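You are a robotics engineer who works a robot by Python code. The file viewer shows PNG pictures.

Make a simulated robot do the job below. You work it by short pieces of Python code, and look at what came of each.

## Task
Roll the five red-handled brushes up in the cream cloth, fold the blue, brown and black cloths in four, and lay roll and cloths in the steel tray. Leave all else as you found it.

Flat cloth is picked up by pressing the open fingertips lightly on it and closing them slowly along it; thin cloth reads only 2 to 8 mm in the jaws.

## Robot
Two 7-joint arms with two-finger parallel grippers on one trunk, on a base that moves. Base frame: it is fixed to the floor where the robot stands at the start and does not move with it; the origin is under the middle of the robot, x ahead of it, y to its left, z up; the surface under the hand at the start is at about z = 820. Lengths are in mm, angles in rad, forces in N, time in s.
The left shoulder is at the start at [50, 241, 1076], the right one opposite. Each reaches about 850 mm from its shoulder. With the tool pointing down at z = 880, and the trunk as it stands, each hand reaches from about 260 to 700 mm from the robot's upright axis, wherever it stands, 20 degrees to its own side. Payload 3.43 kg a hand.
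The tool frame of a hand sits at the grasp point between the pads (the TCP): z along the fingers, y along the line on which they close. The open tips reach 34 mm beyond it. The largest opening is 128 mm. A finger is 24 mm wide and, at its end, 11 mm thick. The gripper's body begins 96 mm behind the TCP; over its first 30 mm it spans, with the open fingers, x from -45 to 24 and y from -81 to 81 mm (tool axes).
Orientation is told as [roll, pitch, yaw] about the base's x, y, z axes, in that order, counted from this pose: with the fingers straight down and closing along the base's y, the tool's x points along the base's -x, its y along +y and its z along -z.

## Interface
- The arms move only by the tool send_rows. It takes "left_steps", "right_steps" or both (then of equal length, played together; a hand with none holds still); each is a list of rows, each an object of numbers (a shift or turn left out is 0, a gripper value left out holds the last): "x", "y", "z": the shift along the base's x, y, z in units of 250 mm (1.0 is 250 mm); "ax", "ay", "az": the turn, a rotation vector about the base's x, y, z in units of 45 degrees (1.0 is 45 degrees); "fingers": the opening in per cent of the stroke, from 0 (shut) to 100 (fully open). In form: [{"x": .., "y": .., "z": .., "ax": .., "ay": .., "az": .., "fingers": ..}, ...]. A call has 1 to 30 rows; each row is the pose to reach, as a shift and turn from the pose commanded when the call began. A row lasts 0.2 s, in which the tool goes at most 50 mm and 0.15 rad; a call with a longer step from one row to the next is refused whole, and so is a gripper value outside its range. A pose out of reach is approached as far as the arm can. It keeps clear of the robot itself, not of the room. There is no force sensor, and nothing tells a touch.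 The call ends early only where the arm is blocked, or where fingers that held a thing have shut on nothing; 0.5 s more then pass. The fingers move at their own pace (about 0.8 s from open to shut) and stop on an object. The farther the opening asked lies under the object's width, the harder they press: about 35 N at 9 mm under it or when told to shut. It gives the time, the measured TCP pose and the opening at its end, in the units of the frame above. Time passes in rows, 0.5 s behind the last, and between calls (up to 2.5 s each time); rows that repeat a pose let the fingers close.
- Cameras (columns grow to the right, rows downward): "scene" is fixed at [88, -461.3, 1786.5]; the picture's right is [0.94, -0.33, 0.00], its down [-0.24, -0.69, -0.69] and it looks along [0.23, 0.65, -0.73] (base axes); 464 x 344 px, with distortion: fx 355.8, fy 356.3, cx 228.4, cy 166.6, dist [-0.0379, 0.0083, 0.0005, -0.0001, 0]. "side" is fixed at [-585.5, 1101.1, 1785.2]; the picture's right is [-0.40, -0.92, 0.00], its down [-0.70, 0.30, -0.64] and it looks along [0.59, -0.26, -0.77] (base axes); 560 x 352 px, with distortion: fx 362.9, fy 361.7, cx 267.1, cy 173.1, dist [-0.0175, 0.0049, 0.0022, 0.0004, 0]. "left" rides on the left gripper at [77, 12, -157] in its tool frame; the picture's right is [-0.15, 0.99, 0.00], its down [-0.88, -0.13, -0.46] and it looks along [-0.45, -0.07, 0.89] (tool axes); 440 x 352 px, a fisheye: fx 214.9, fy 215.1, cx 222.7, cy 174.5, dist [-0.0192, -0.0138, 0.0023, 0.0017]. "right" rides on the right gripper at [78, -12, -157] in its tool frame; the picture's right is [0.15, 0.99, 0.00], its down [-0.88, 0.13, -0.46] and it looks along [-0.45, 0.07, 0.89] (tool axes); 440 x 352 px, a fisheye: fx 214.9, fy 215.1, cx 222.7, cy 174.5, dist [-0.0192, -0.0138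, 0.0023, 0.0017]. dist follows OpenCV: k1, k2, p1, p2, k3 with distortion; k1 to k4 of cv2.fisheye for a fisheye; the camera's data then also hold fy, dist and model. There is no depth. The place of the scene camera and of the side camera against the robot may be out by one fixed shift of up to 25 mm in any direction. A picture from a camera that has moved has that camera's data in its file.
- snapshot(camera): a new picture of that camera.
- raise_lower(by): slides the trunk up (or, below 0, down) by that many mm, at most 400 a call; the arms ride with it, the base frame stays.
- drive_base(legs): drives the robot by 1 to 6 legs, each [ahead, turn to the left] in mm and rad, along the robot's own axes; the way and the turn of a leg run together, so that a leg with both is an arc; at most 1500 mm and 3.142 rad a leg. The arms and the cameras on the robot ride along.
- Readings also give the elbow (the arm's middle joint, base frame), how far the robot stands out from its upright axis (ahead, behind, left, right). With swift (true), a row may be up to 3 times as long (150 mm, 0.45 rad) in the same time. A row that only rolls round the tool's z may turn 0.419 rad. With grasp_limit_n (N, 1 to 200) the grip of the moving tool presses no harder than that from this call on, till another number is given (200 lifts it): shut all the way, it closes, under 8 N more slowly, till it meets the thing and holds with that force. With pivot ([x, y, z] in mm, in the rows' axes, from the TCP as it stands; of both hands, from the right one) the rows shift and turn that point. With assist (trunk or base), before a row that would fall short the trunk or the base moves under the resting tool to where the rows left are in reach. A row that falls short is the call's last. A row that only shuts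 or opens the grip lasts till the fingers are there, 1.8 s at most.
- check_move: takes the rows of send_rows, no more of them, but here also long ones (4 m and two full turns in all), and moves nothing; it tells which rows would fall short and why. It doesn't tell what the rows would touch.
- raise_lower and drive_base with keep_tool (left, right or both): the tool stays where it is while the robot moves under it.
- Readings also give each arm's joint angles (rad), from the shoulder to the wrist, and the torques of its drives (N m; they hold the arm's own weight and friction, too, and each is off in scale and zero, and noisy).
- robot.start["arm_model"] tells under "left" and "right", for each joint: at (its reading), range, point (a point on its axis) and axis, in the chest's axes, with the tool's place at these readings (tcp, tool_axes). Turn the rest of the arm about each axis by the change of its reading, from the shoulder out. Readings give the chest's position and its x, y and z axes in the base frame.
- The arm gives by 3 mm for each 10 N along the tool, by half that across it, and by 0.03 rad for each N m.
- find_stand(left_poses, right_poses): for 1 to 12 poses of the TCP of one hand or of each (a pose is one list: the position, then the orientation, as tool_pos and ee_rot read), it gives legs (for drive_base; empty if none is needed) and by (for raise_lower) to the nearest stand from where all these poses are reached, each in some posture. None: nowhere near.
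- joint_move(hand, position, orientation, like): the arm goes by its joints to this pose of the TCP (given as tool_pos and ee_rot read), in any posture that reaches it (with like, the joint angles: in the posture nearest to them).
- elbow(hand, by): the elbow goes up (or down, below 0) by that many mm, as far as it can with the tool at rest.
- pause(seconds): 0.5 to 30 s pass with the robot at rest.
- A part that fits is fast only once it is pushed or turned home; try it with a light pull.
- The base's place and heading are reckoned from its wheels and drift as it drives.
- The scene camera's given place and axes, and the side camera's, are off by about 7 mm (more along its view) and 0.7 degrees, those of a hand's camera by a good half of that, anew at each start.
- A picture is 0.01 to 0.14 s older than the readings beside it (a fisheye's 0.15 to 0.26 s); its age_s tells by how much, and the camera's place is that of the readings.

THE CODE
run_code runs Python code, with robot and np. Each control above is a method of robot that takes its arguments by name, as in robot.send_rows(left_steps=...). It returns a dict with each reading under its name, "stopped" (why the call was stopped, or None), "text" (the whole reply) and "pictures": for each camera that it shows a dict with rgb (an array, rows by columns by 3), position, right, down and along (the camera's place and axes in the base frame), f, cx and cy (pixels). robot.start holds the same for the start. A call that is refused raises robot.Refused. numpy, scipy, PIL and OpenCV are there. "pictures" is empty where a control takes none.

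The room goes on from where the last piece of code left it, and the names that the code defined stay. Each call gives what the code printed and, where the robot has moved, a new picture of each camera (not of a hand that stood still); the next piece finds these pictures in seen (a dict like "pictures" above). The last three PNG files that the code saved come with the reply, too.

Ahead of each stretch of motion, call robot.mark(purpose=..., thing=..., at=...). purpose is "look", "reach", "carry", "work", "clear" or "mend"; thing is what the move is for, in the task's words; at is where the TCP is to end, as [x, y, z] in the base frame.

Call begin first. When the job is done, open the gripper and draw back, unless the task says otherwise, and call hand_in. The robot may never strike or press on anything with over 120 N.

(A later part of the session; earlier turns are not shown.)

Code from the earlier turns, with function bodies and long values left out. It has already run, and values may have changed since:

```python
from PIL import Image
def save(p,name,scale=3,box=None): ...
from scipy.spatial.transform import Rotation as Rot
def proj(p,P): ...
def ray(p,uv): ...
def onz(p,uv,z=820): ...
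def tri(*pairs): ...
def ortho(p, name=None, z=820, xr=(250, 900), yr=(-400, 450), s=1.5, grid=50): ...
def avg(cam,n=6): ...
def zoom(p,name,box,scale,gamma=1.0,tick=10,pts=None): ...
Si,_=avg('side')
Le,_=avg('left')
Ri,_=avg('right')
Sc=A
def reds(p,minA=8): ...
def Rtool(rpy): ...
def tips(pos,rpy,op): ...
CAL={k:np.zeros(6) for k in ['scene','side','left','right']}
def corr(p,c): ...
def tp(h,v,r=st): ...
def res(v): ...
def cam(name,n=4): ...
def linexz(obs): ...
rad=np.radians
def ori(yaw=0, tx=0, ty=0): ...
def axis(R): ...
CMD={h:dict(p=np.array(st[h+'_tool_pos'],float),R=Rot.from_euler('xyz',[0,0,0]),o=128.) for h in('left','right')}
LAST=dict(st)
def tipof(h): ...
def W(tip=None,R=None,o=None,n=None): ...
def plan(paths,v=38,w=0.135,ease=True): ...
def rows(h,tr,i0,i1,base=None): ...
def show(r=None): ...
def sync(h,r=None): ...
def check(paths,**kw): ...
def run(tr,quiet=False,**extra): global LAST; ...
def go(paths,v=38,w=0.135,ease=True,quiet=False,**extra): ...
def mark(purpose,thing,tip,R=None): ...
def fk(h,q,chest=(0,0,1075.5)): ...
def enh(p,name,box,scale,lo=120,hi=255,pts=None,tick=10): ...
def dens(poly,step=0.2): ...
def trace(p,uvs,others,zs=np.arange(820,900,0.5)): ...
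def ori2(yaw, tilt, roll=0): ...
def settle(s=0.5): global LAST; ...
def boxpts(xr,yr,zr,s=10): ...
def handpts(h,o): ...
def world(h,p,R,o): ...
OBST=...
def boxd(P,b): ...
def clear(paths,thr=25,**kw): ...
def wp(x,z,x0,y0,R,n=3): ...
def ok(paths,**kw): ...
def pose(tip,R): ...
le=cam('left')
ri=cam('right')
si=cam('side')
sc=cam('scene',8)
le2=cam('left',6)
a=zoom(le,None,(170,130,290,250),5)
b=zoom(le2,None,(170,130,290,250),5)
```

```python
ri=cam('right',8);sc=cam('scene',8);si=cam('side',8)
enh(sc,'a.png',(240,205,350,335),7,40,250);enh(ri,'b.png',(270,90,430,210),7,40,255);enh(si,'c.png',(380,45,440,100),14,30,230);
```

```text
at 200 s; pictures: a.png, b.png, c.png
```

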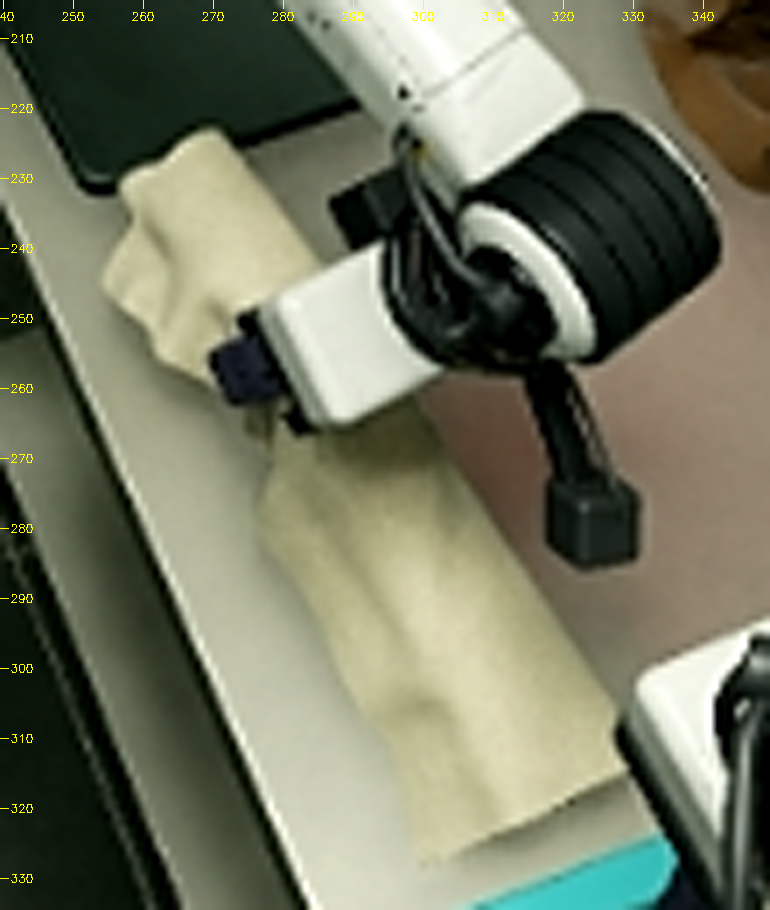

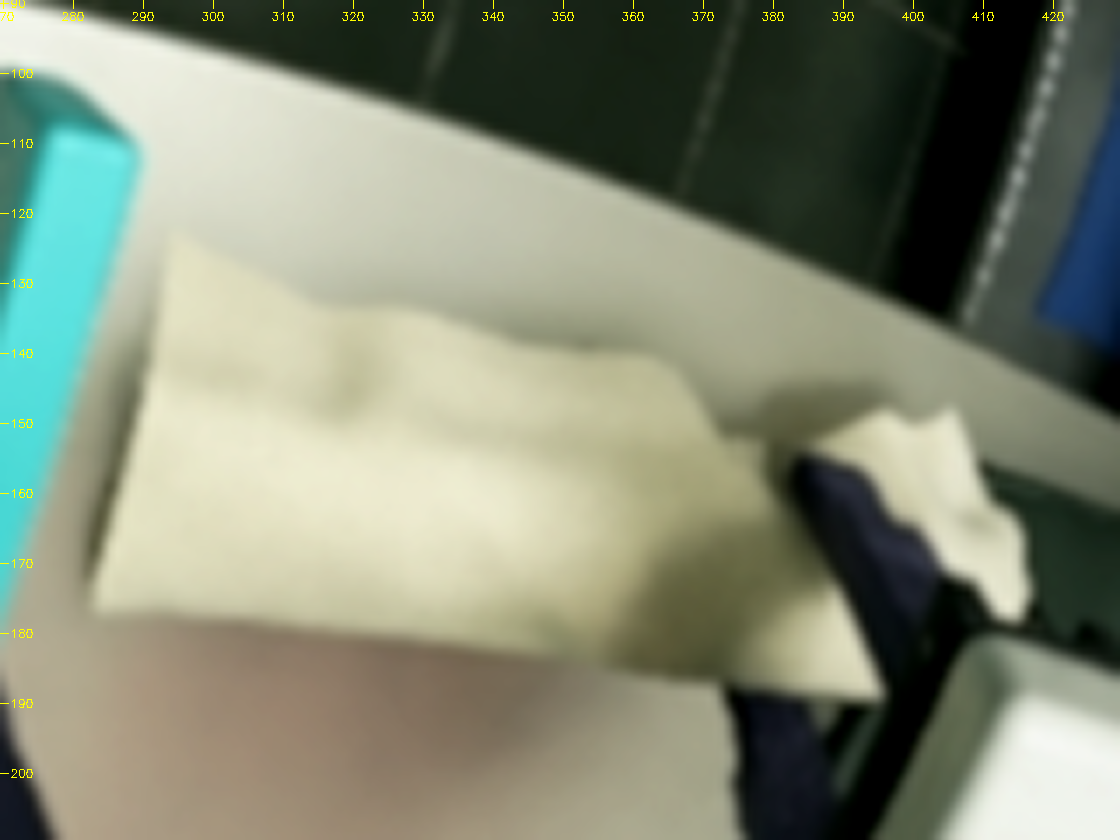

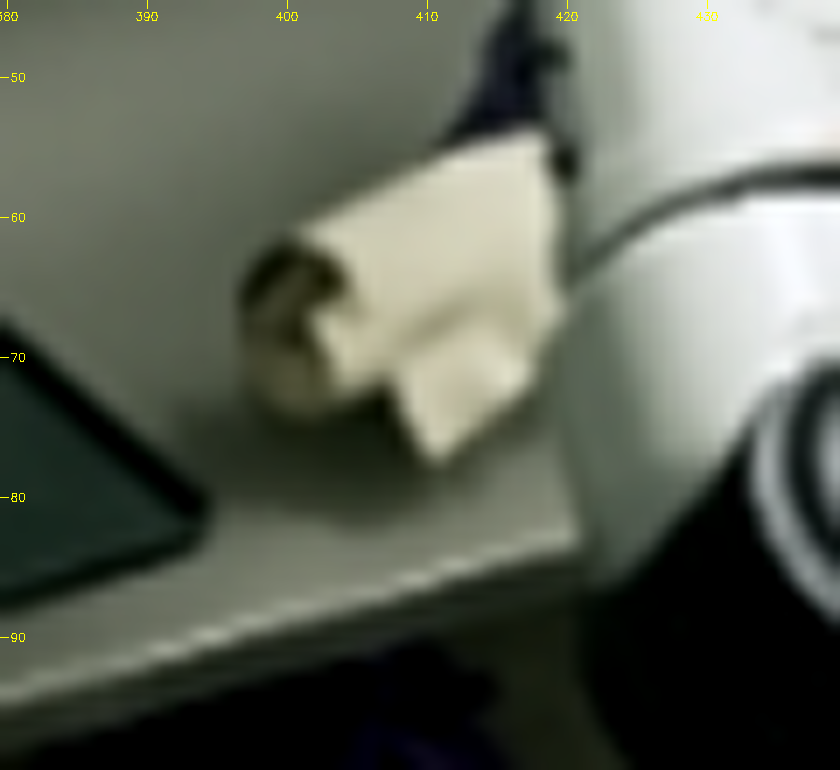

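```python
def trunk(by,**kw):
    global LAST
    before={h:np.array(LAST[h+'_tool_pos']) for h in CMD}
    LAST=robot.raise_lower(by=by,**kw);print(LAST['stopped'],LAST['trunk travel left (down, up)'])
    for h in CMD:
        CMD[h]['p']=CMD[h]['p']+[0,0,LAST[h+'_tool_pos'][2]-before[h][2]]
    show()
def RT_(t,yaw=89): return Rot.from_euler('y',rad(t))*ori2(yaw,-25)
mark('carry','roll',[668,372,1175],RT_(-14))
go({'left':[W([415,-10,905],o=38,n=2)]},grasp_limit_n=28,quiet=True)
trunk(150)
paths={'left':[W([430,170,1140],RT_(-3,94)),W([500,330,1218],RT_(-8)),W([640,372,1222],RT_(-15)),W([668,372,1182],RT_(-14),n=4),W(n=1)]}
clear(paths,thr=40);ok(paths)
go(paths)
le=cam('left',6);sc=cam('scene',6);si=cam('side',6)
zoom(sc,'a.png',(255,15,405,135),7);zoom(le,'b.png',(60,0,400,250),3.5);
```

```text
None [-397.0, 4.0]
left tip [ 415.    -9.5 1053.9] err [0.1 0.4 0.3] [0.1 0.  0.2] open 47.9 elb [324.0, 154.0, 1343.0] q [ 2.   -0.22 -1.9   1.16 -1.08  1.82 -0.17] tau [15.5  3.9  5.2 -3.4  0.3  0.7 -0.2]
right tip [ 400.3 -335.5 1114. ] err [ 0.4 -0.4  0. ] [-0.1  0.1 -0.1] open 39.8 elb [157.0, -523.0, 1301.0] q [ 2.22  1.2  -1.81  1.95 -1.27  1.76 -2.38] tau [ 9.7 -4.9  6.3 -2.2  0.1  0.1 -0. ]
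t 203.5 chest [0.2, -0.1, 1225.1] stopped None
clearance {'hands': (88.8, 0), 'left-shelf': (26.8, 23), 'left-tray': (0.0, 21)} of 24
24 rows: every row is in reach
STOPPED t: 207.9
left_tool_pos: [637.5, 357.2, 1249.6]
left_ee_rot: [-0.288, -0.428, 1.674]
left_opening: 37.4
left_joint angles: [2.168, 0.374, -2.08, 0.794, -1.501, 1.665, -1.271]
left_joint torques: [17.95, -1.55, 3.44, -2.86, -0.56, -0.22, 0.1]
left_elbow: [300.0, 338.0, 1383.0]
right_tool_pos: [397.6, -335.0, 1148.6]
right_ee_rot: [-0.002, -0.085, -0.002]
right_opening: 39.8
right_joint angles: [2.225, 1.196, -1.812, 1.951, -1.274, 1.765, -2.381]
right_joint torques: [8.9, -4.6, 6.02, -2.24, 0.09, 0.01, -0.04]
right_elbow: [157.0, -523.0, 1302.0]
left joints allow a turn about the tool's z of: [1.745, -4.189]
trunk travel left (down, up): [-397.0, 4.0]
robot x, y, heading: [4.4, 0.1, -0.0]
stands out: [680.0, 280.0, 410.0, 590.0]
chest position: [0.4, -0.0, 1225.5]
chest axes: [[1.0, 0.0, -0.0003], [0.0, 1.0, 0.0], [0.0003, 0.0, 1.0]]
stopped in row 20 (left hand): the held thing left the tool; the commanded pose is now the measured one
left tip [ 645.7  371.7 1219.9] err [-22.8  -0.4  37.8] [ 0.2 -1.  -0. ] open 37.4 elb [300.0, 338.0, 1383.0] q [ 2.17  0.37 -2.08  0.79 -1.5   1.66 -1.27] tau [18.  -1.6  3.4 -2.9 -0.6 -0.2  0.1]
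right tip [ 400.5 -335.1 1114.7] err [0.6 0.  0.7] [-0.1  0.1 -0.1] open 39.8 elb [157.0, -523.0, 1302.0] q [ 2.22  1.2  -1.81  1.95 -1.27  1.76 -2.38] tau [ 8.9 -4.6  6.  -2.2  0.1  0.  -0. ]
t 207.9 chest [0.4, -0.0, 1225.5] stopped stopped in row 20 (left hand): the held thing left the tool; the commanded pose is now the measured one
Traceback (most recent call last):
  File "code64", line 15, in <module>
    go(paths)
    ~~^^^^^^^
  File "code8", line 72, in go
    def go(paths,v=38,w=0.135,ease=True,quiet=False,**extra): return run(plan(paths,v,w,ease),quiet,**extra)
                                                                     ~~~^^^^^^^^^^^^^^^^^^^^^^^^^^^^^^^^^^^^
  File "code8", line 68, in run
    print('STOPPED',r['text']);show();raise RuntimeError('stopped')
                                      ^^^^^^^^^^^^^^^^^^^^^^^^^^^^^
RuntimeError: stopped
at 208 s; pictures: scene, right, left, side
```

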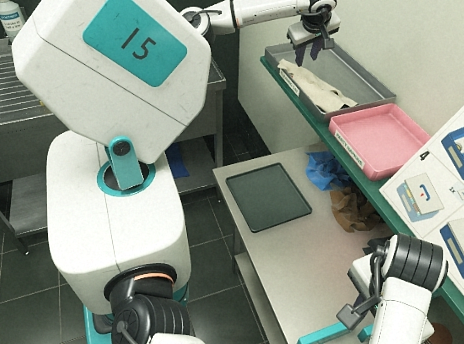

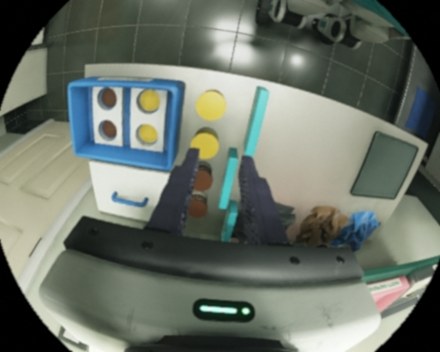

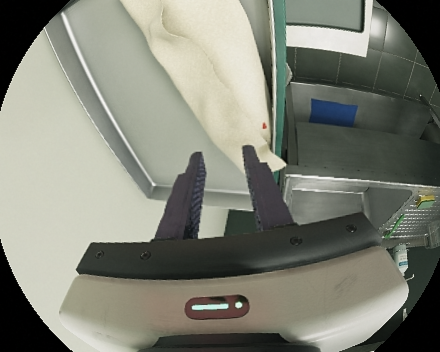

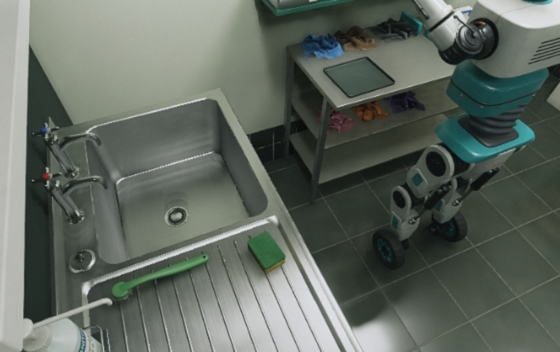

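```python
sync('left');CMD['left']['o']=38.;settle()
le=cam('left',8);sc=cam('scene',8);si=cam('side',8)
zoom(sc,'a.png',(255,25,385,130),9);zoom(le,'b.png',(100,0,320,200),5.5)
ortho(le,'c.png',z=1160,xr=(540,860),yr=(140,580),s=3,grid=20);
```

```text
at 209 s; pictures: scene, side, a.png, b.png, c.png
```

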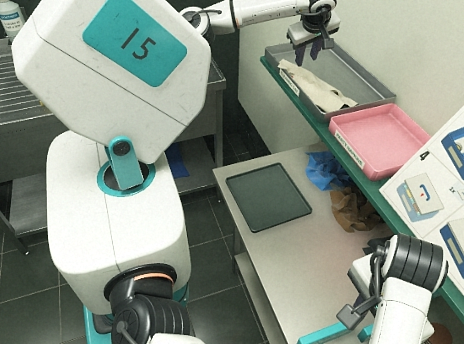

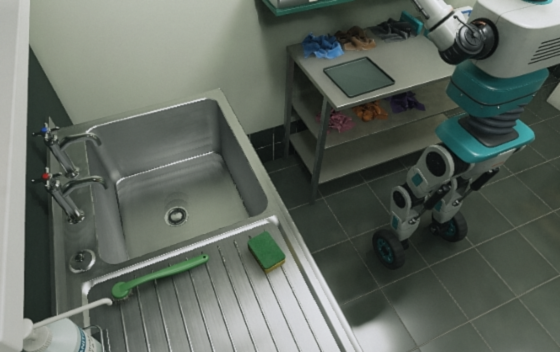

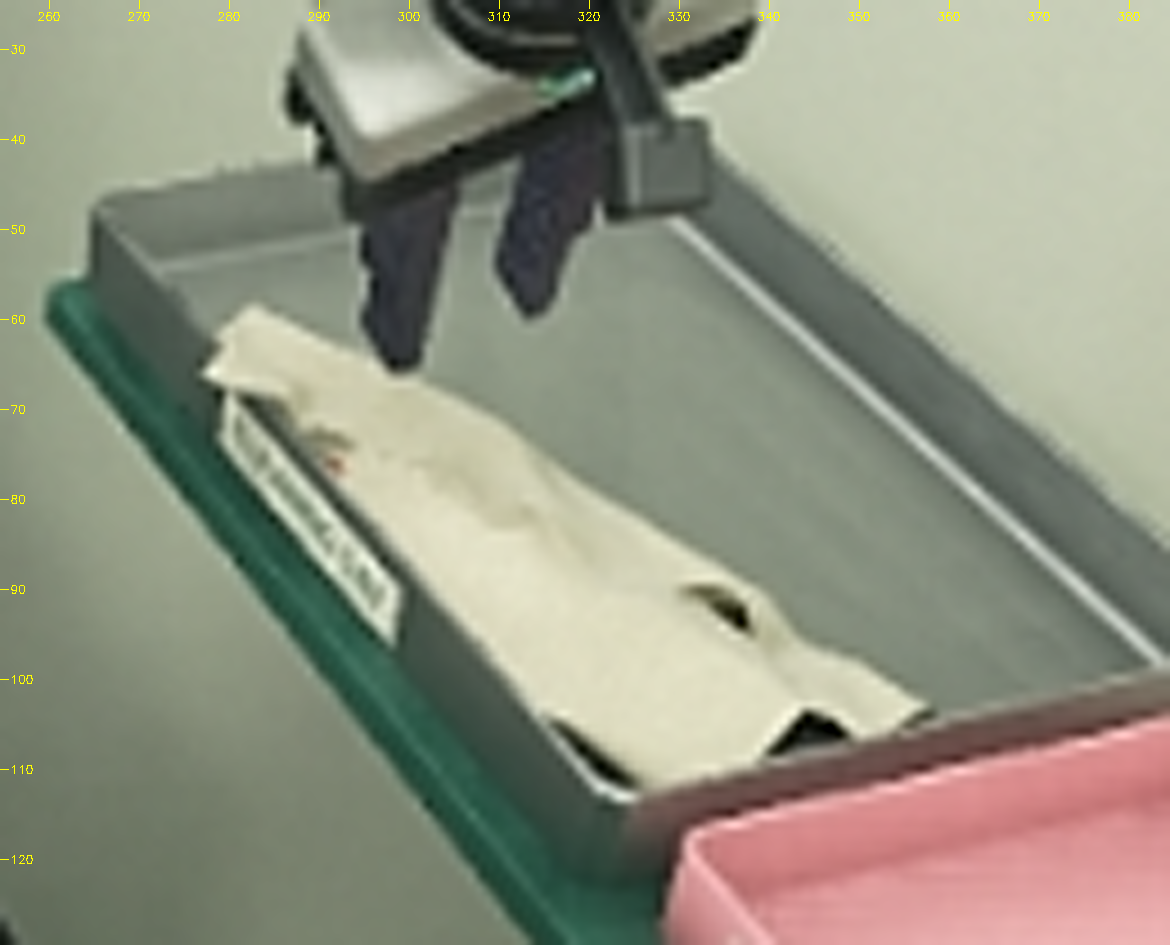

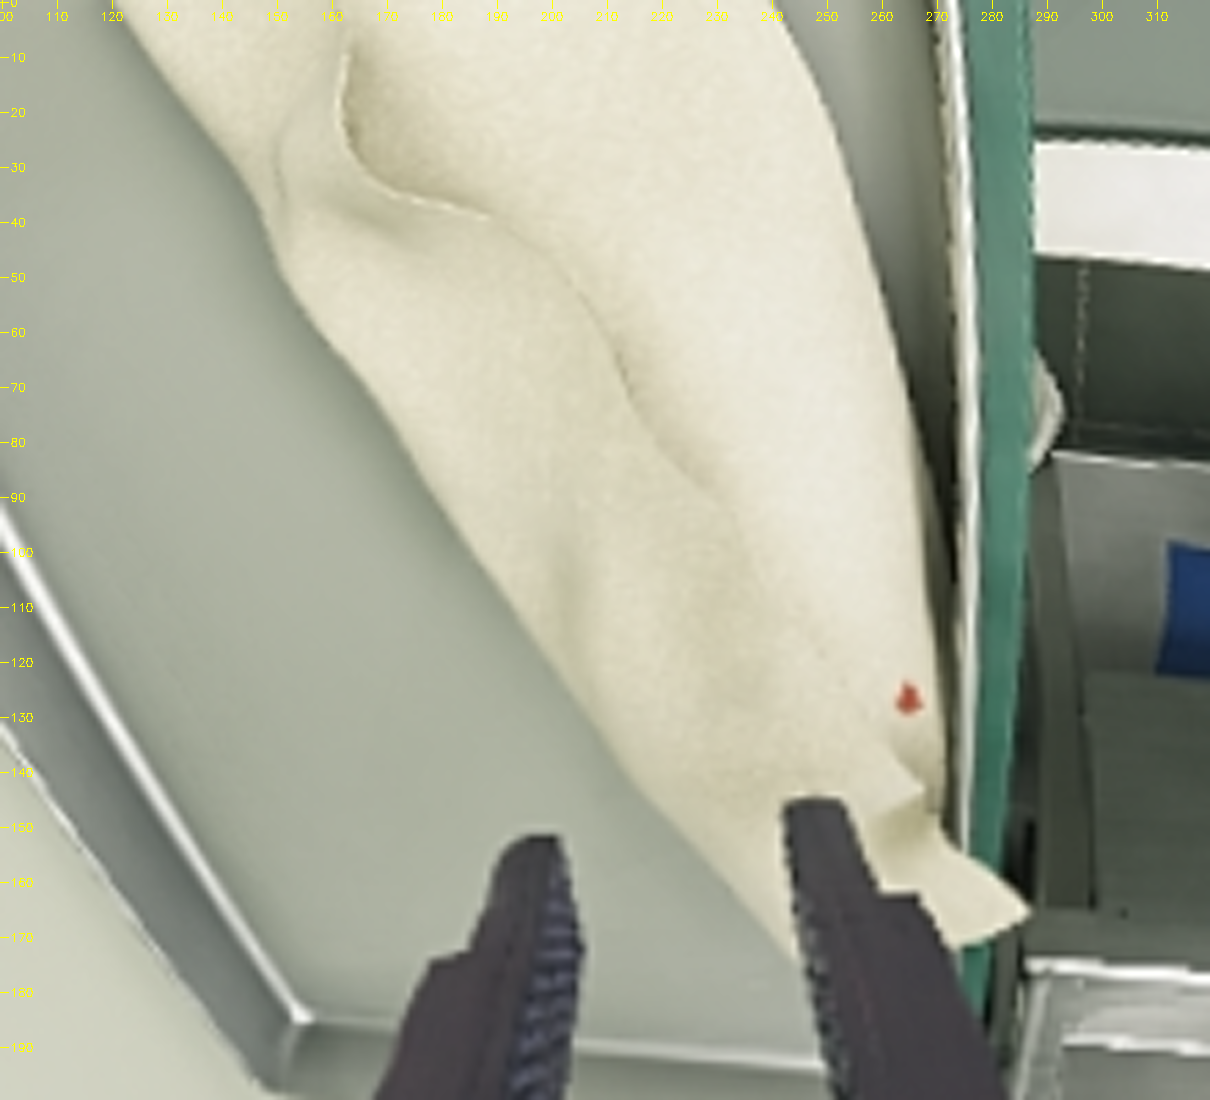

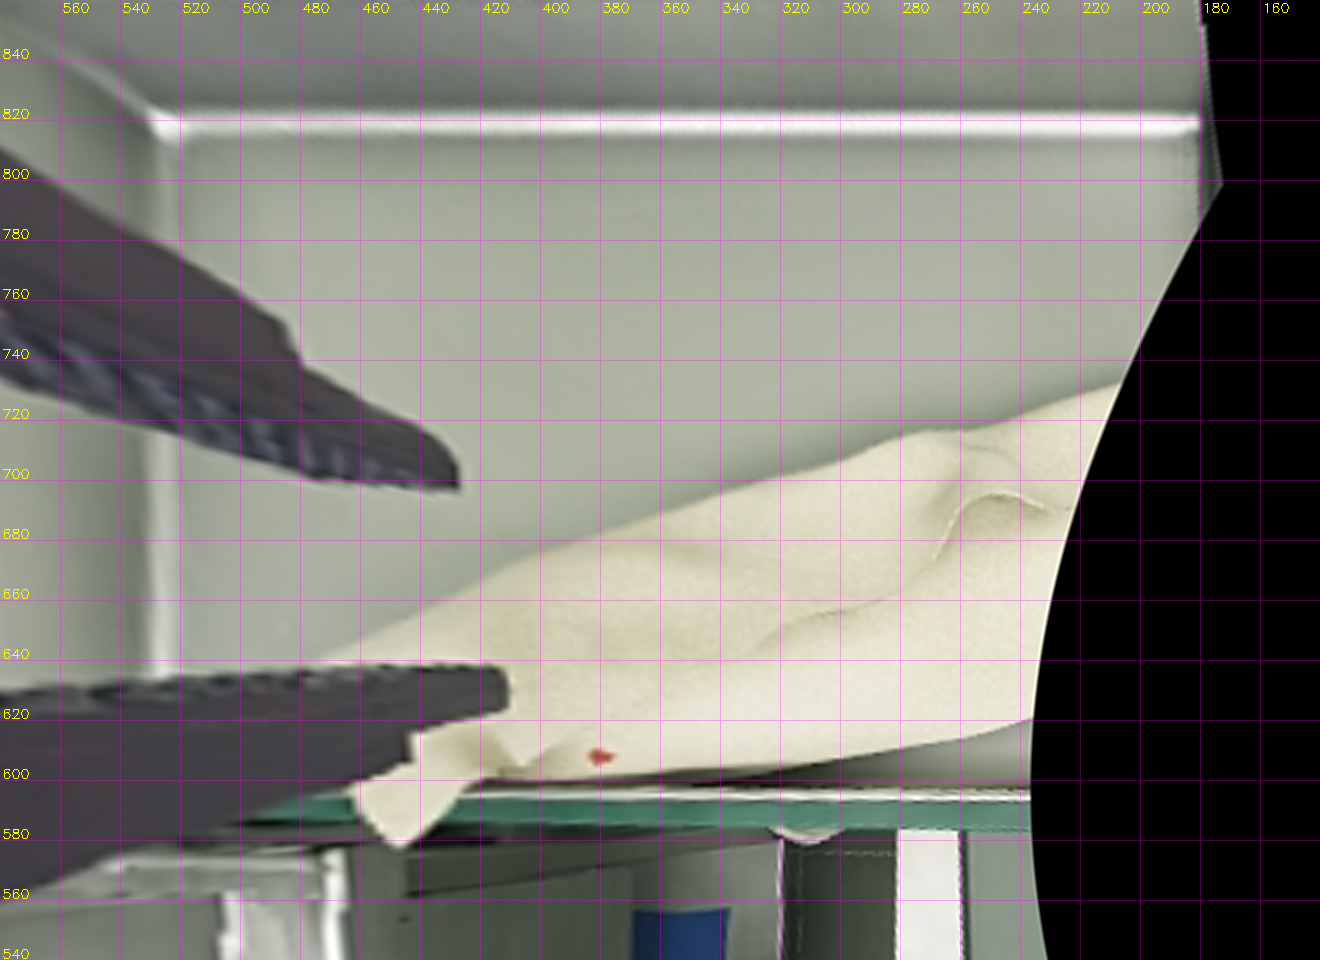

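```python
sc0=corr(Sc,CAL['scene']);si0=corr(Si,CAL['side']);le0=corr(Le,CAL['left']);ri0=corr(Ri,CAL['right'])
print('sink corner',tri((sc0,(225,79)),(si0,(218,89))))
print('sink front edge',[onz(si0,u,900).round() for u in[(218,89),(275,200),(360,352)]])
print('tray far-left floor corner',tri((sc,(324.3,45.3)),(le,(154,185))))
zoom(si,'a.png',(340,100,560,300),5)
zoom(ri0,'b.png',(180,0,360,70),7);zoom(le0,'c.png',(50,0,230,70),7)
print(LAST['stands out'])
```

```text
sink corner (array([553.4, 827.7, 891.9]), [0.5, 0.5])
sink front edge [array([542., 830., 900.]), array([-29., 842., 900.]), array([-484.,  836.,  900.])]
tray far-left floor corner (array([ 729.4,  404.2, 1235. ]), [1.6, 1.6])
[680.0, 280.0, 410.0, 590.0]
at 209 s; pictures: a.png, b.png, c.png
```

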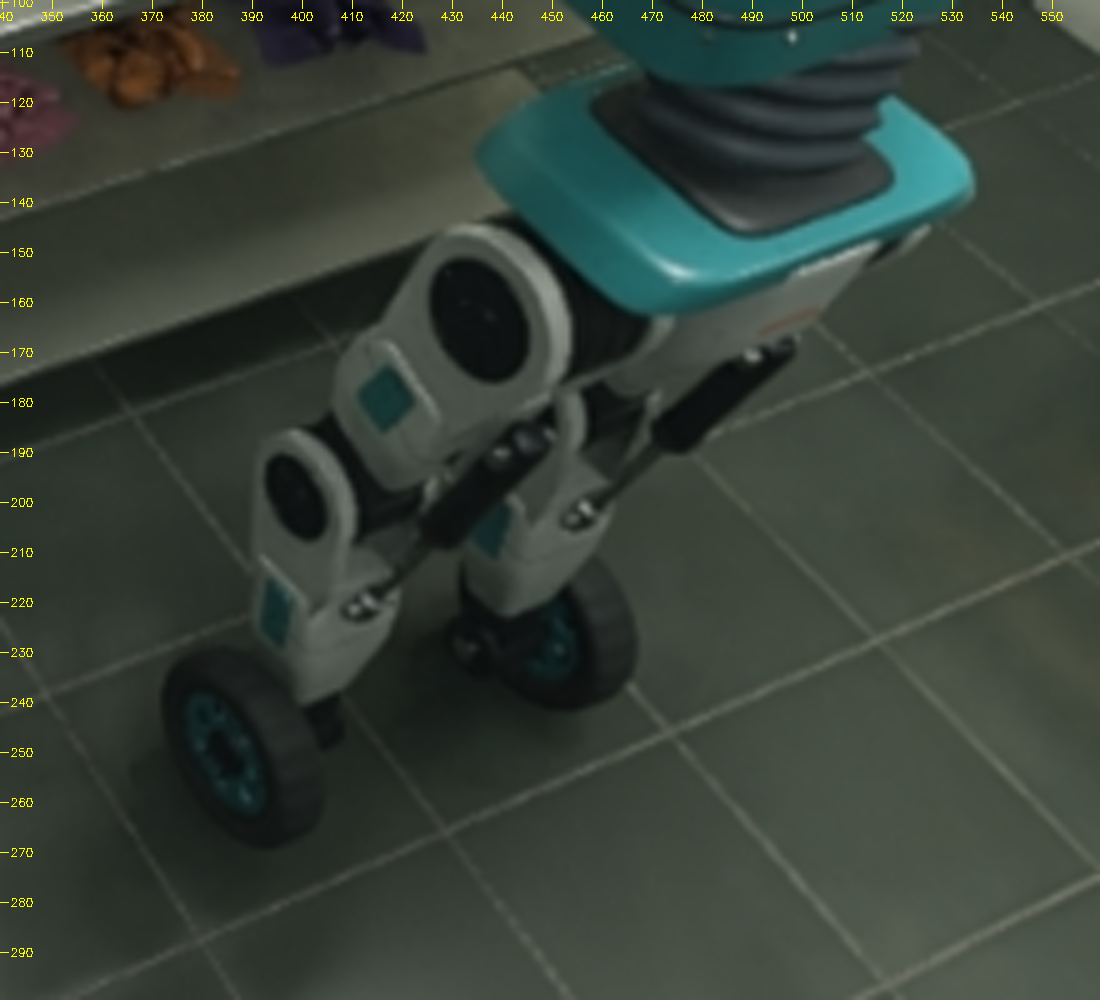

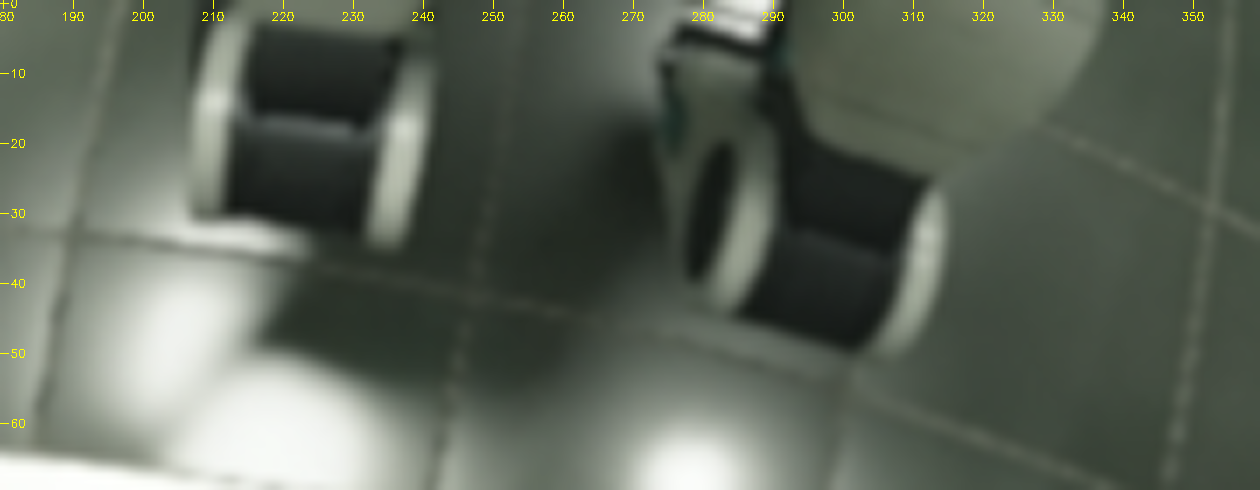

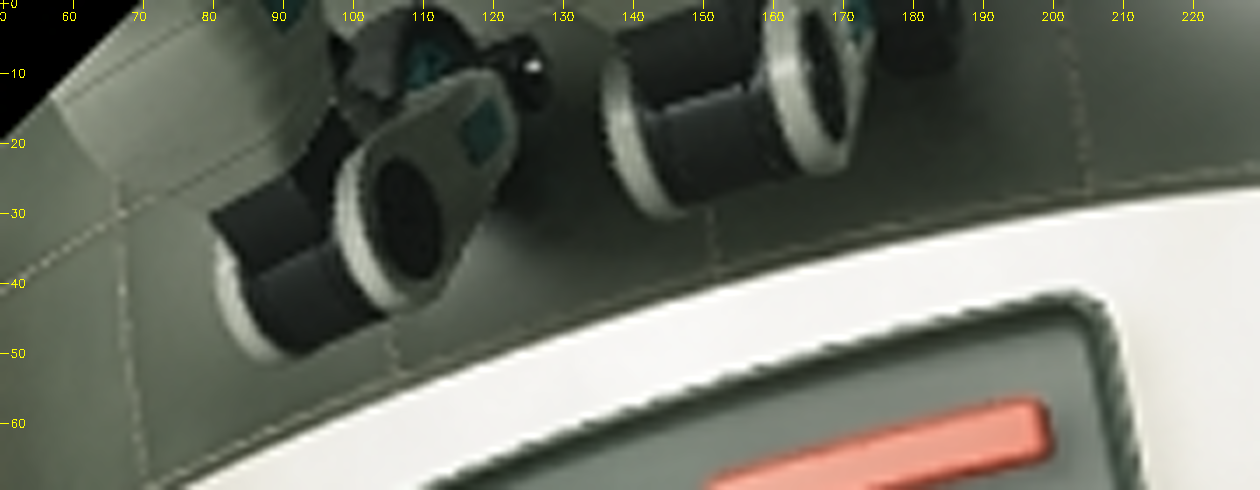

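```python
import inspect
print(OBST)
pS=cam('scene',4);pD=cam('side',4);pL=cam('left',4)
zoom(pS,'a.png',(0,0,464,344),2.4,tick=20);zoom(pD,'b.png',(0,0,560,352),2.2,tick=20);zoom(pL,'c.png',(0,0,440,352),2.6,tick=20)
```

```text
{'shelf': ((574, 850), (-700, 575), (1123, 1143)), 'tray': ((586, 838), (166, 550), (1143, 1182)), 'pink': ((590, 810), (-70, 160), (1143, 1185)), 'card': ((590, 850), (-700, -60), (1143, 1450)), 'wall': ((835, 900), (-900, 900), (0, 2000)), 'blk1': ((352, 512), (-275, -245), (820, 892)), 'blk2': ((512, 670), (-305, -272), (820, 892)), 'blk3': ((668, 830), (-280, -245), (820, 892)), 'chest': ((-150, 135), (-185, 185), (850, 1200))}
at 209 s; pictures: a.png, b.png, c.png
```

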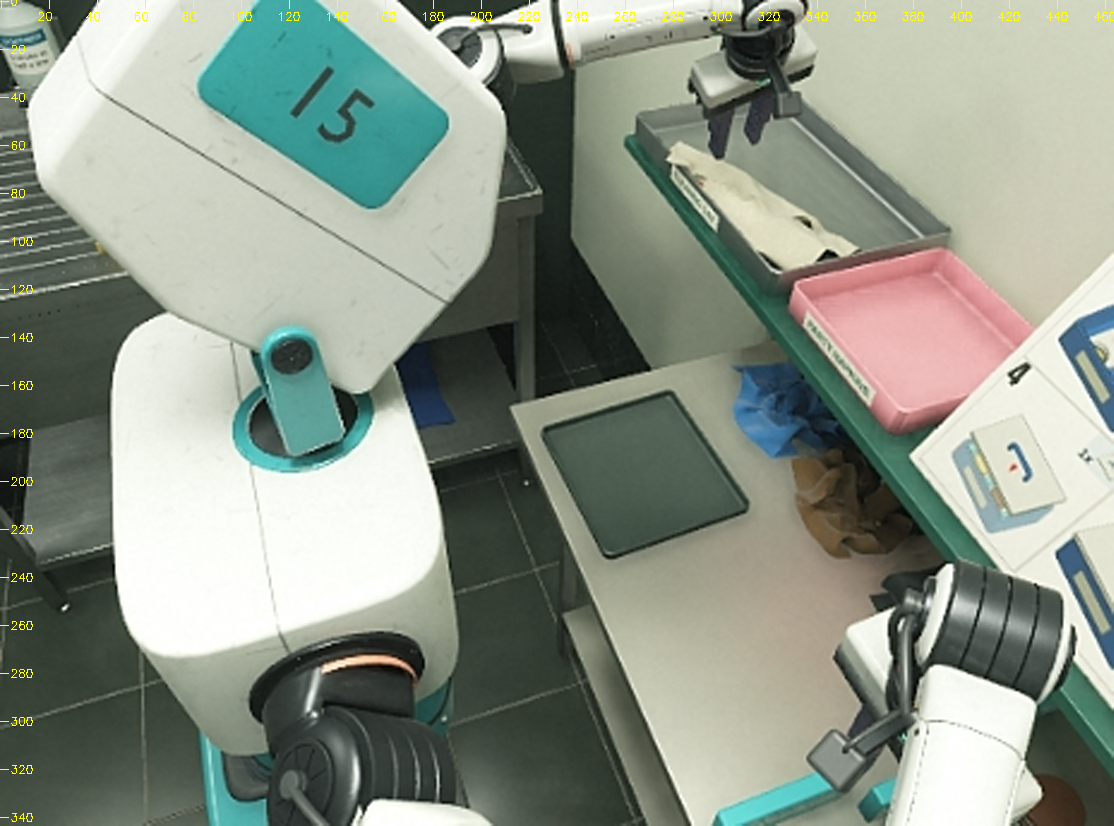

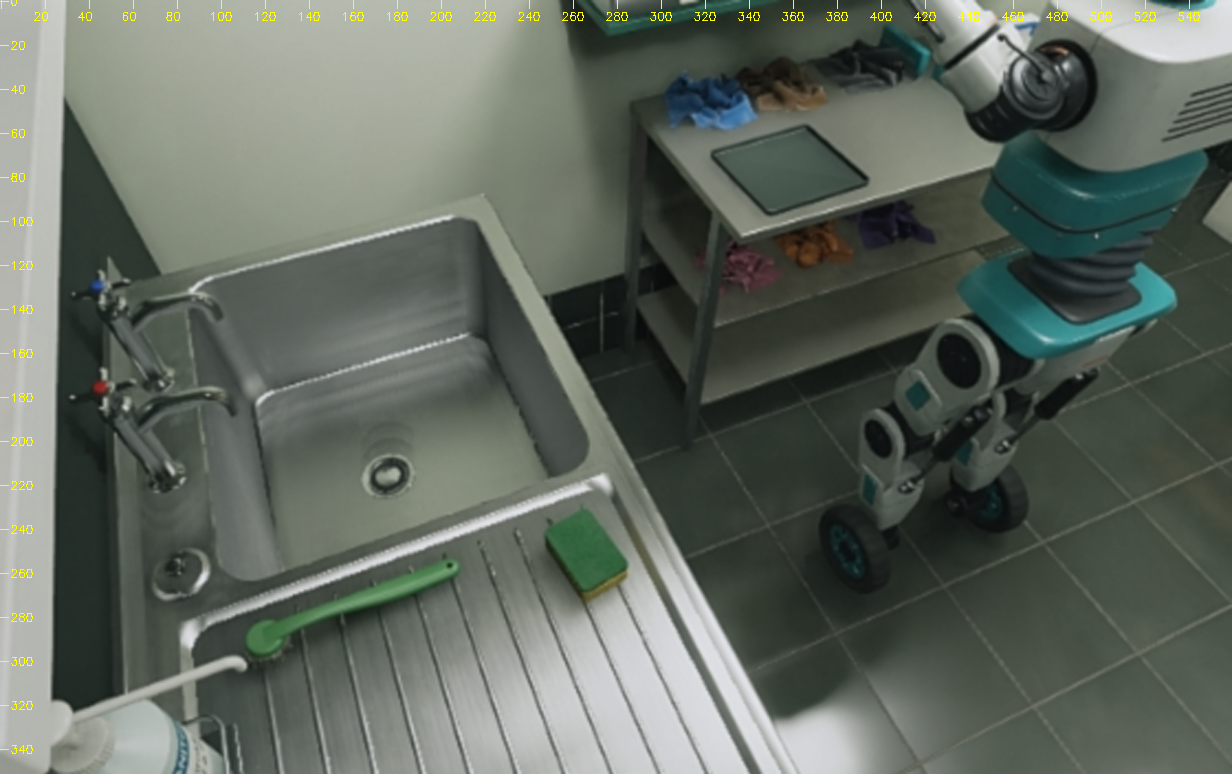

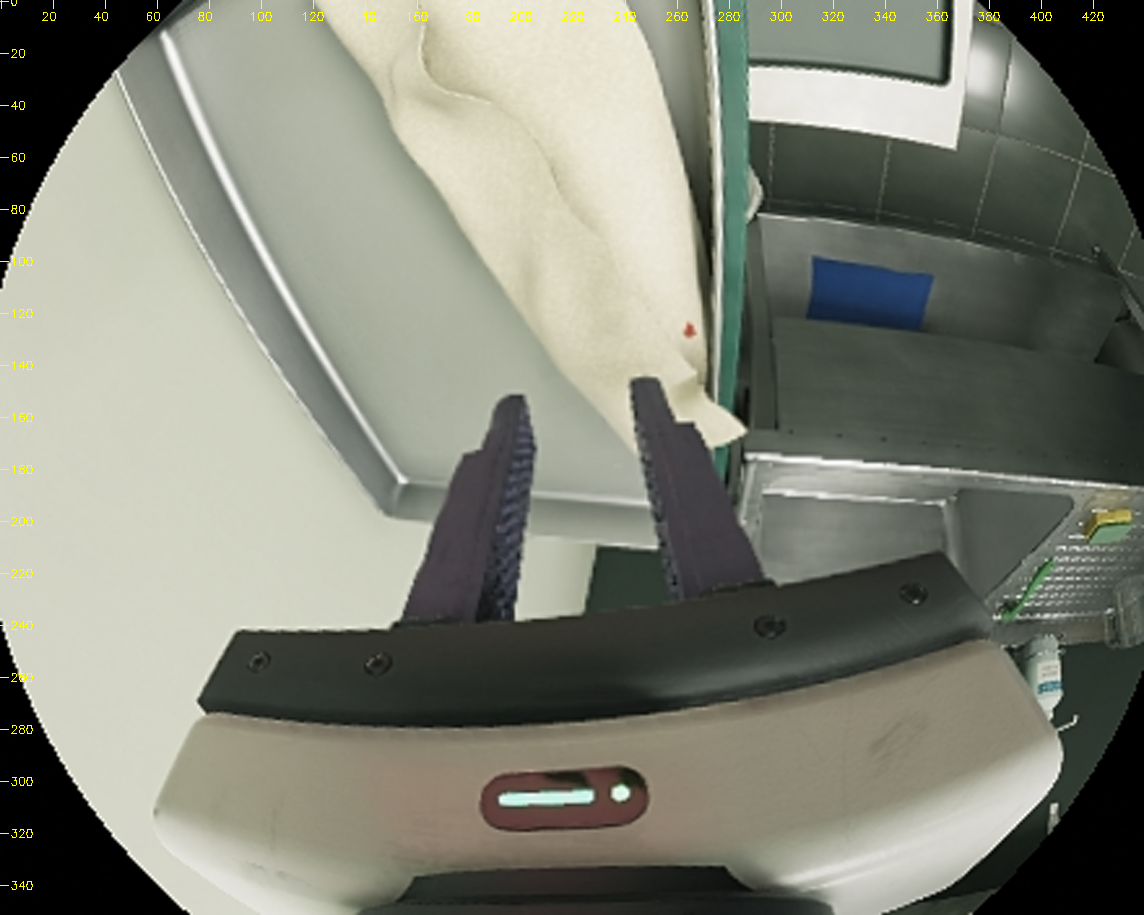

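```python
pD=cam('side',8);pS=cam('scene',8)
zoom(pD,'a.png',(340,40,560,290),4.6,gamma=0.6,tick=10,pts=[[0,0,0],[100,0,0],[200,0,0],[0,100,0],[0,200,0],[0,300,0],[0,-100,0],[0,-200,0],[0,-300,0],[345,398,820],[345,398,0]])
zoom(pS,'b.png',(250,30,410,140),7,tick=10)
print(robot.start['stands out'] if 'stands out' in robot.start else robot.start.keys())
print(robot.start['arm_model']['left'])
```

```text
[560.0, 280.0, 510.0, 420.0]
{'at': [2.20505, 0.77388, -1.9436, 1.26763, -1.17461, 1.78617, -2.68763], 'range': [[-1.15192, 2.96706], [-0.40143, 2.56563], [-2.56563, 2.56563], [0.03491, 2.51327], [-2.86234, 2.86234], [-2.00713, 2.00713], [-3.00197, 3.00197]], 'point': [[50.0, 176.8, 0.0], [50.0, 241.2, 0.0], [103.6, 306.1, 39.4], [243.4, 444.5, 133.2], [334.3, 420.8, 161.4], [513.5, 333.7, 205.2], [513.5, 333.6, 150.2]], 'axis': [[0.0, -1.0, 0.0], [-0.5926, 0.0, 0.8055], [-0.5761, -0.6989, -0.4239], [0.3469, 0.2605, -0.901], [-0.8784, 0.4271, -0.2147], [0.4373, 0.8993, 0.0], [-0.001, 0.0005, 1.0]], 'slides': [False, False, False, False, False, False, False], 'tcp': [513.7, 333.6, -30.8], 'tool_axes': [[-1.0, -0.0015, -0.001], [-0.0015, 1.0, -0.0005], [0.001, -0.0005, -1.0]]}
at 209 s; pictures: a.png, b.png
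```

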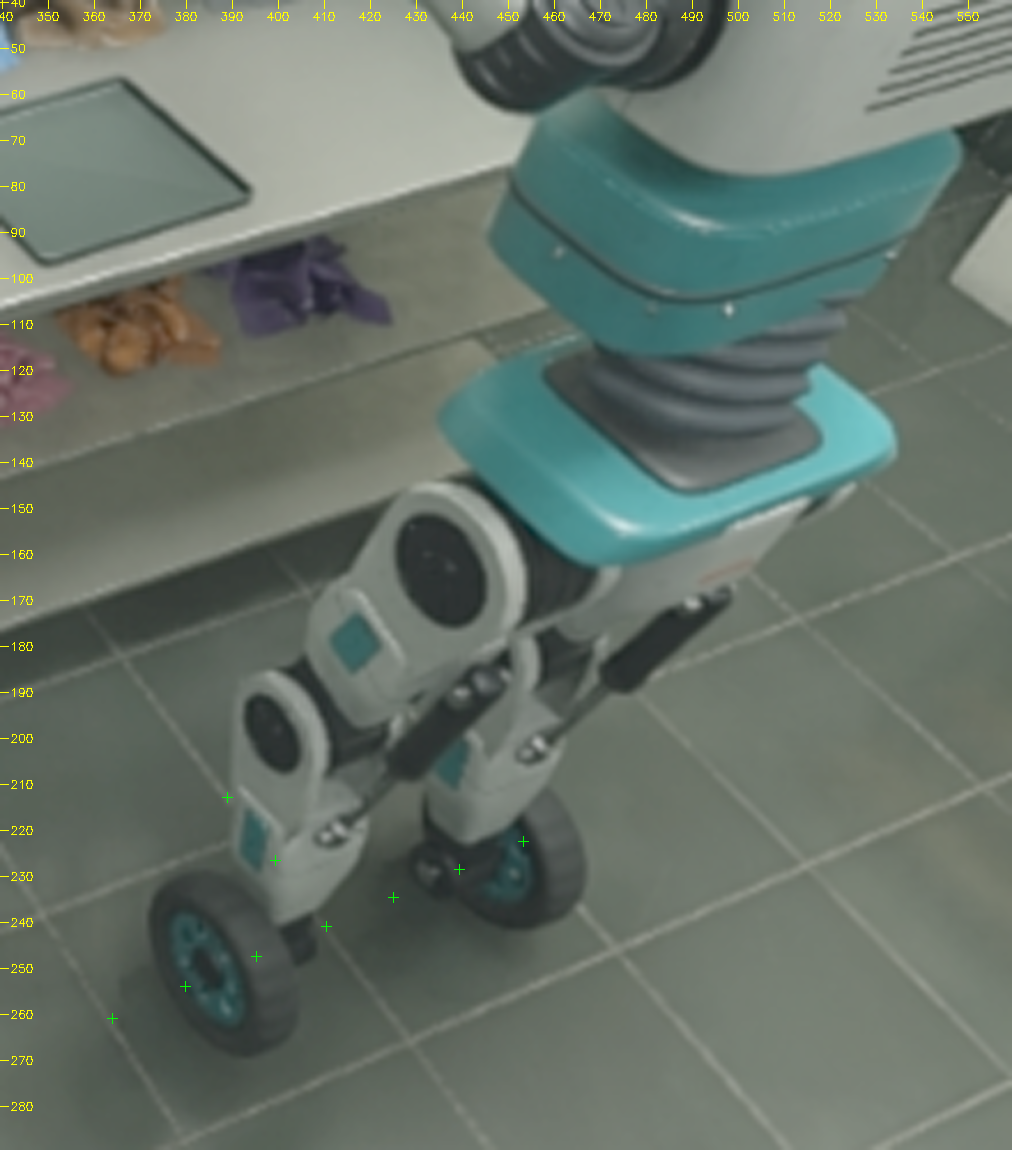

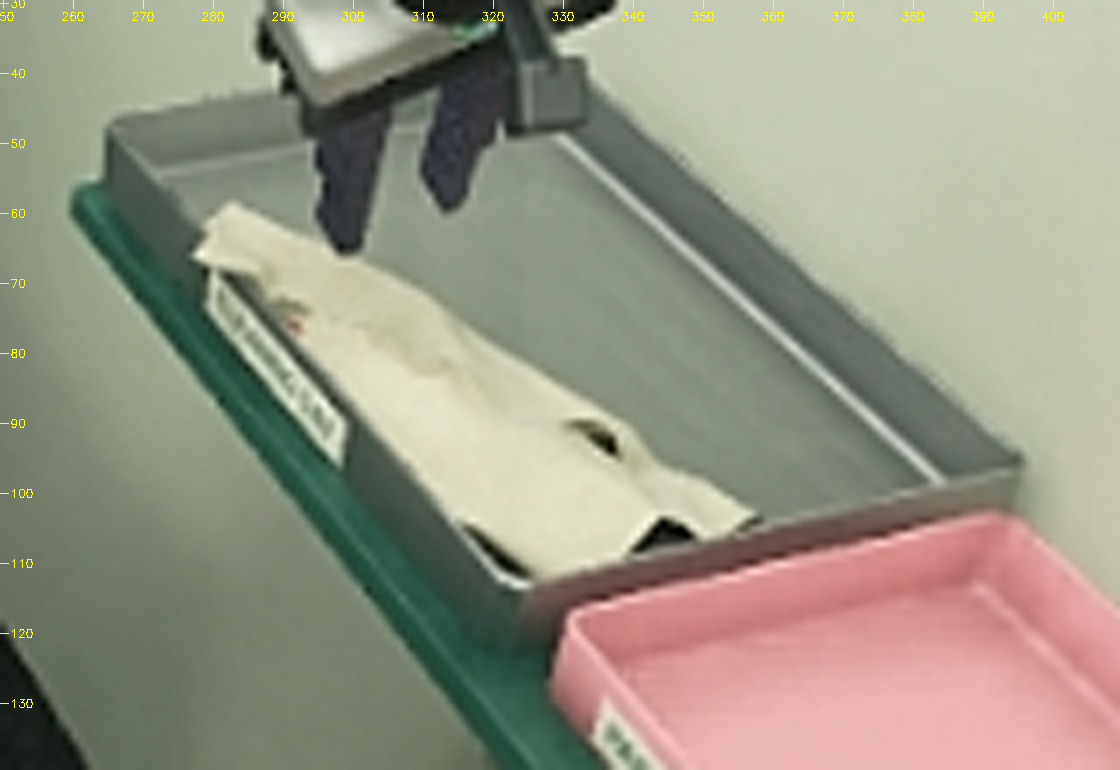

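```python
def onplane(p,uv,ax,val):
    d=ray(p,uv);return (p['position']+d*(val-p['position'][ax])/d[ax]).round(0)
print('hub',onplane(pD,(384,249),0,0),'hip',onplane(pD,(435,163),0,0),onplane(pD,(435,163),0,-40))
for y in (180,200,230,260):
    print(y,'knee',onplane(pD,(398,198),1,y),'knee front',onplane(pD,(392,188),1,y),'hip',onplane(pD,(435,163),1,y),'pelvis front',onplane(pD,(435,130),1,y))
L=[pose((x,430,1145),ori(0,0,t)) for x,t in [(600,-5),(680,-10),(800,-25)]]
R_=[pose((x,220,1145),ori(0,0,t)) for x,t in [(600,-5),(680,-10),(800,-25)]]
print(robot.find_stand(left_poses=L,right_poses=R_)['text'])
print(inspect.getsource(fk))
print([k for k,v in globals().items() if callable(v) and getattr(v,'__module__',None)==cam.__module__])
```

```text
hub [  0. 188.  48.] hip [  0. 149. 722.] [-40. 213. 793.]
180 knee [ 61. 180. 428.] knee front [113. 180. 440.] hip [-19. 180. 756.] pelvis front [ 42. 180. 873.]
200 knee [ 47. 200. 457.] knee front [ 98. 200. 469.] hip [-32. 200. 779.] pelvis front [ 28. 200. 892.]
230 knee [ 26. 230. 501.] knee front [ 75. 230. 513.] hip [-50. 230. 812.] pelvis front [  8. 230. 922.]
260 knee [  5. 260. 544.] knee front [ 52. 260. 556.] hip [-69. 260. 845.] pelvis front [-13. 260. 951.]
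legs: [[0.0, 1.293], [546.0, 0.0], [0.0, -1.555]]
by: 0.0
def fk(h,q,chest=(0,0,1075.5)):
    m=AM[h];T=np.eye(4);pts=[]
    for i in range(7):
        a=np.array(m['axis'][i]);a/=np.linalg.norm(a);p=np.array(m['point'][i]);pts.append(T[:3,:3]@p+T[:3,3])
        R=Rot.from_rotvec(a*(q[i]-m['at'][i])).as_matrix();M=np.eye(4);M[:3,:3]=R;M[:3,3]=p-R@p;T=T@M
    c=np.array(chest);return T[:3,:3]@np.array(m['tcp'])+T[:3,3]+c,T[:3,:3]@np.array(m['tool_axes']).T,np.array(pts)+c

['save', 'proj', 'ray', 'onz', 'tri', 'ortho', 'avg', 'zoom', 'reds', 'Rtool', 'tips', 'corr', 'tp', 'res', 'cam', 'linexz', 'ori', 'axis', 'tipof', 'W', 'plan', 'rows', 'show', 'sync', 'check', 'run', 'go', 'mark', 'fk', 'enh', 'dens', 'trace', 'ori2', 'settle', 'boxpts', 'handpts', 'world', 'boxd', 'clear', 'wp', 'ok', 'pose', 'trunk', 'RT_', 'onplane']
at 209 s; pictures: scene, side
```

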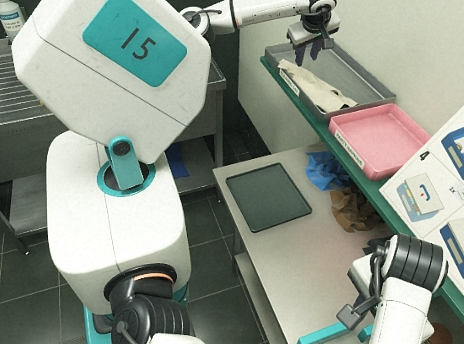

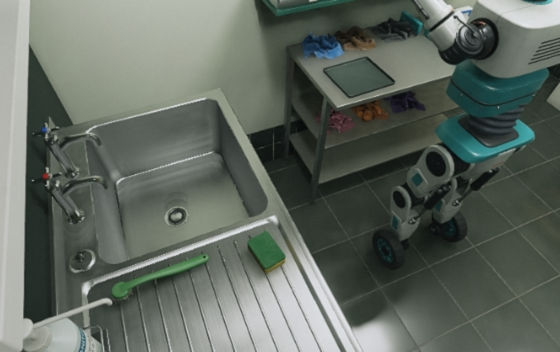

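```python
Rn=ori(0,0,-10)
paths={'left':[W((590,320,1262),Rot.from_euler('y',rad(-13))*ori2(66,-18),42),W((485,135,1270),Rn,42)],
       'right':[W((425,-285,1195),ori(0,0,-7),42),W((485,-135,1270),Rn,42)]}
ok(paths);clear(paths)
mark('mend','roll of brushes in the cream cloth',(485,135,1270),Rn)
go(paths,grasp_limit_n=200)
print(LAST['stands out'],LAST['left_elbow'],LAST['right_elbow'])
```

```text
13 rows: every row is in reach
clearance {'hands': (102.0, 12)} of 13
left tip [ 484.1  134.9 1270.3] err [-1.   0.   0.3] [-0.2 -0.2 -0. ] open 40.6 elb [266.0, 354.0, 1419.0] q [ 2.31  0.44 -1.67  1.32 -1.11  1.83 -2.22] tau [13.5 -0.   4.9 -2.9 -0.1 -0.2  0.1]
right tip [ 485.3 -135.2 1270.5] err [0.4 0.  0.5] [-0.2  0.2 -0.2] open 43.0 elb [266.0, -351.0, 1420.0] q [ 2.31  0.42 -1.68  1.3  -1.1   1.83 -2.23] tau [13.   0.4  5.1 -2.8 -0.1 -0.1  0. ]
t 211.7 chest [0.0, 0.2, 1225.7] stopped None
[510.0, 280.0, 420.0, 420.0] [266.0, 354.0, 1419.0] [266.0, -351.0, 1420.0]
at 212 s; pictures: scene, right, left, side
```

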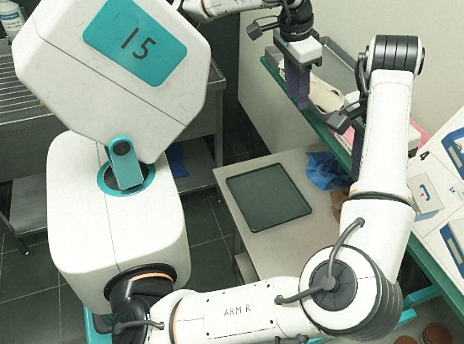

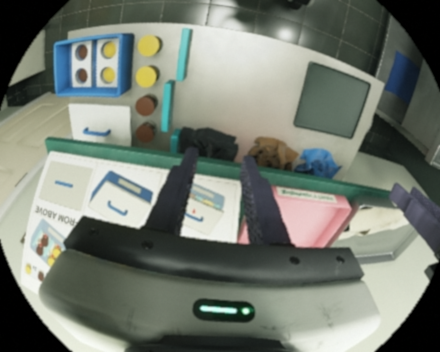

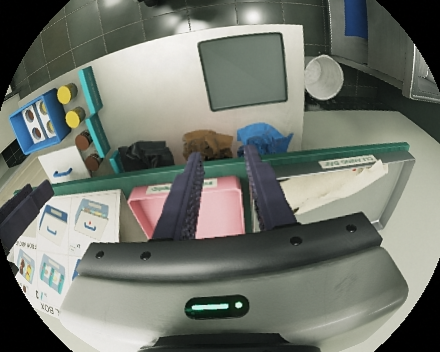

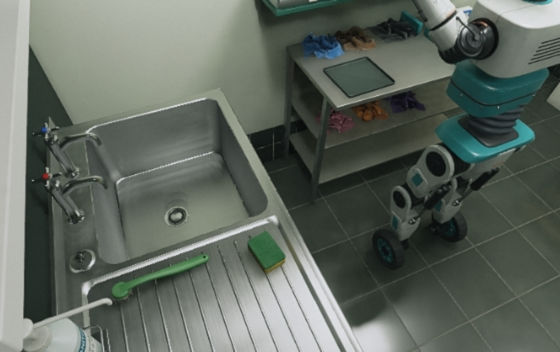

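```python
Q0={n:cam(n,8) for n in ('left','right','scene','side')}
p=Q0['left']
for z in (0,200,300): print(z,onz(p,(324,55),z).round(0),onz(p,(324,98),z).round(0),onz(p,(344,76),z).round(0))
ortho(p,'a.png',z=820,xr=(100,900),yr=(-400,700),s=1.0)
ortho(p,'b.png',z=1150,xr=(540,860),yr=(120,600),s=2.4)
zoom(Q0['right'],'c.png',(140,90,380,200),5,gamma=0.6)
```

```text
0 [537. 876.   0.] [872. 877.   0.] [ 695. 1052.   -0.]
200 [515. 775. 200.] [803. 776. 200.] [650. 926. 200.]
300 [503. 724. 300.] [768. 725. 300.] [628. 864. 300.]
at 212 s; pictures: a.png, b.png, c.png
```

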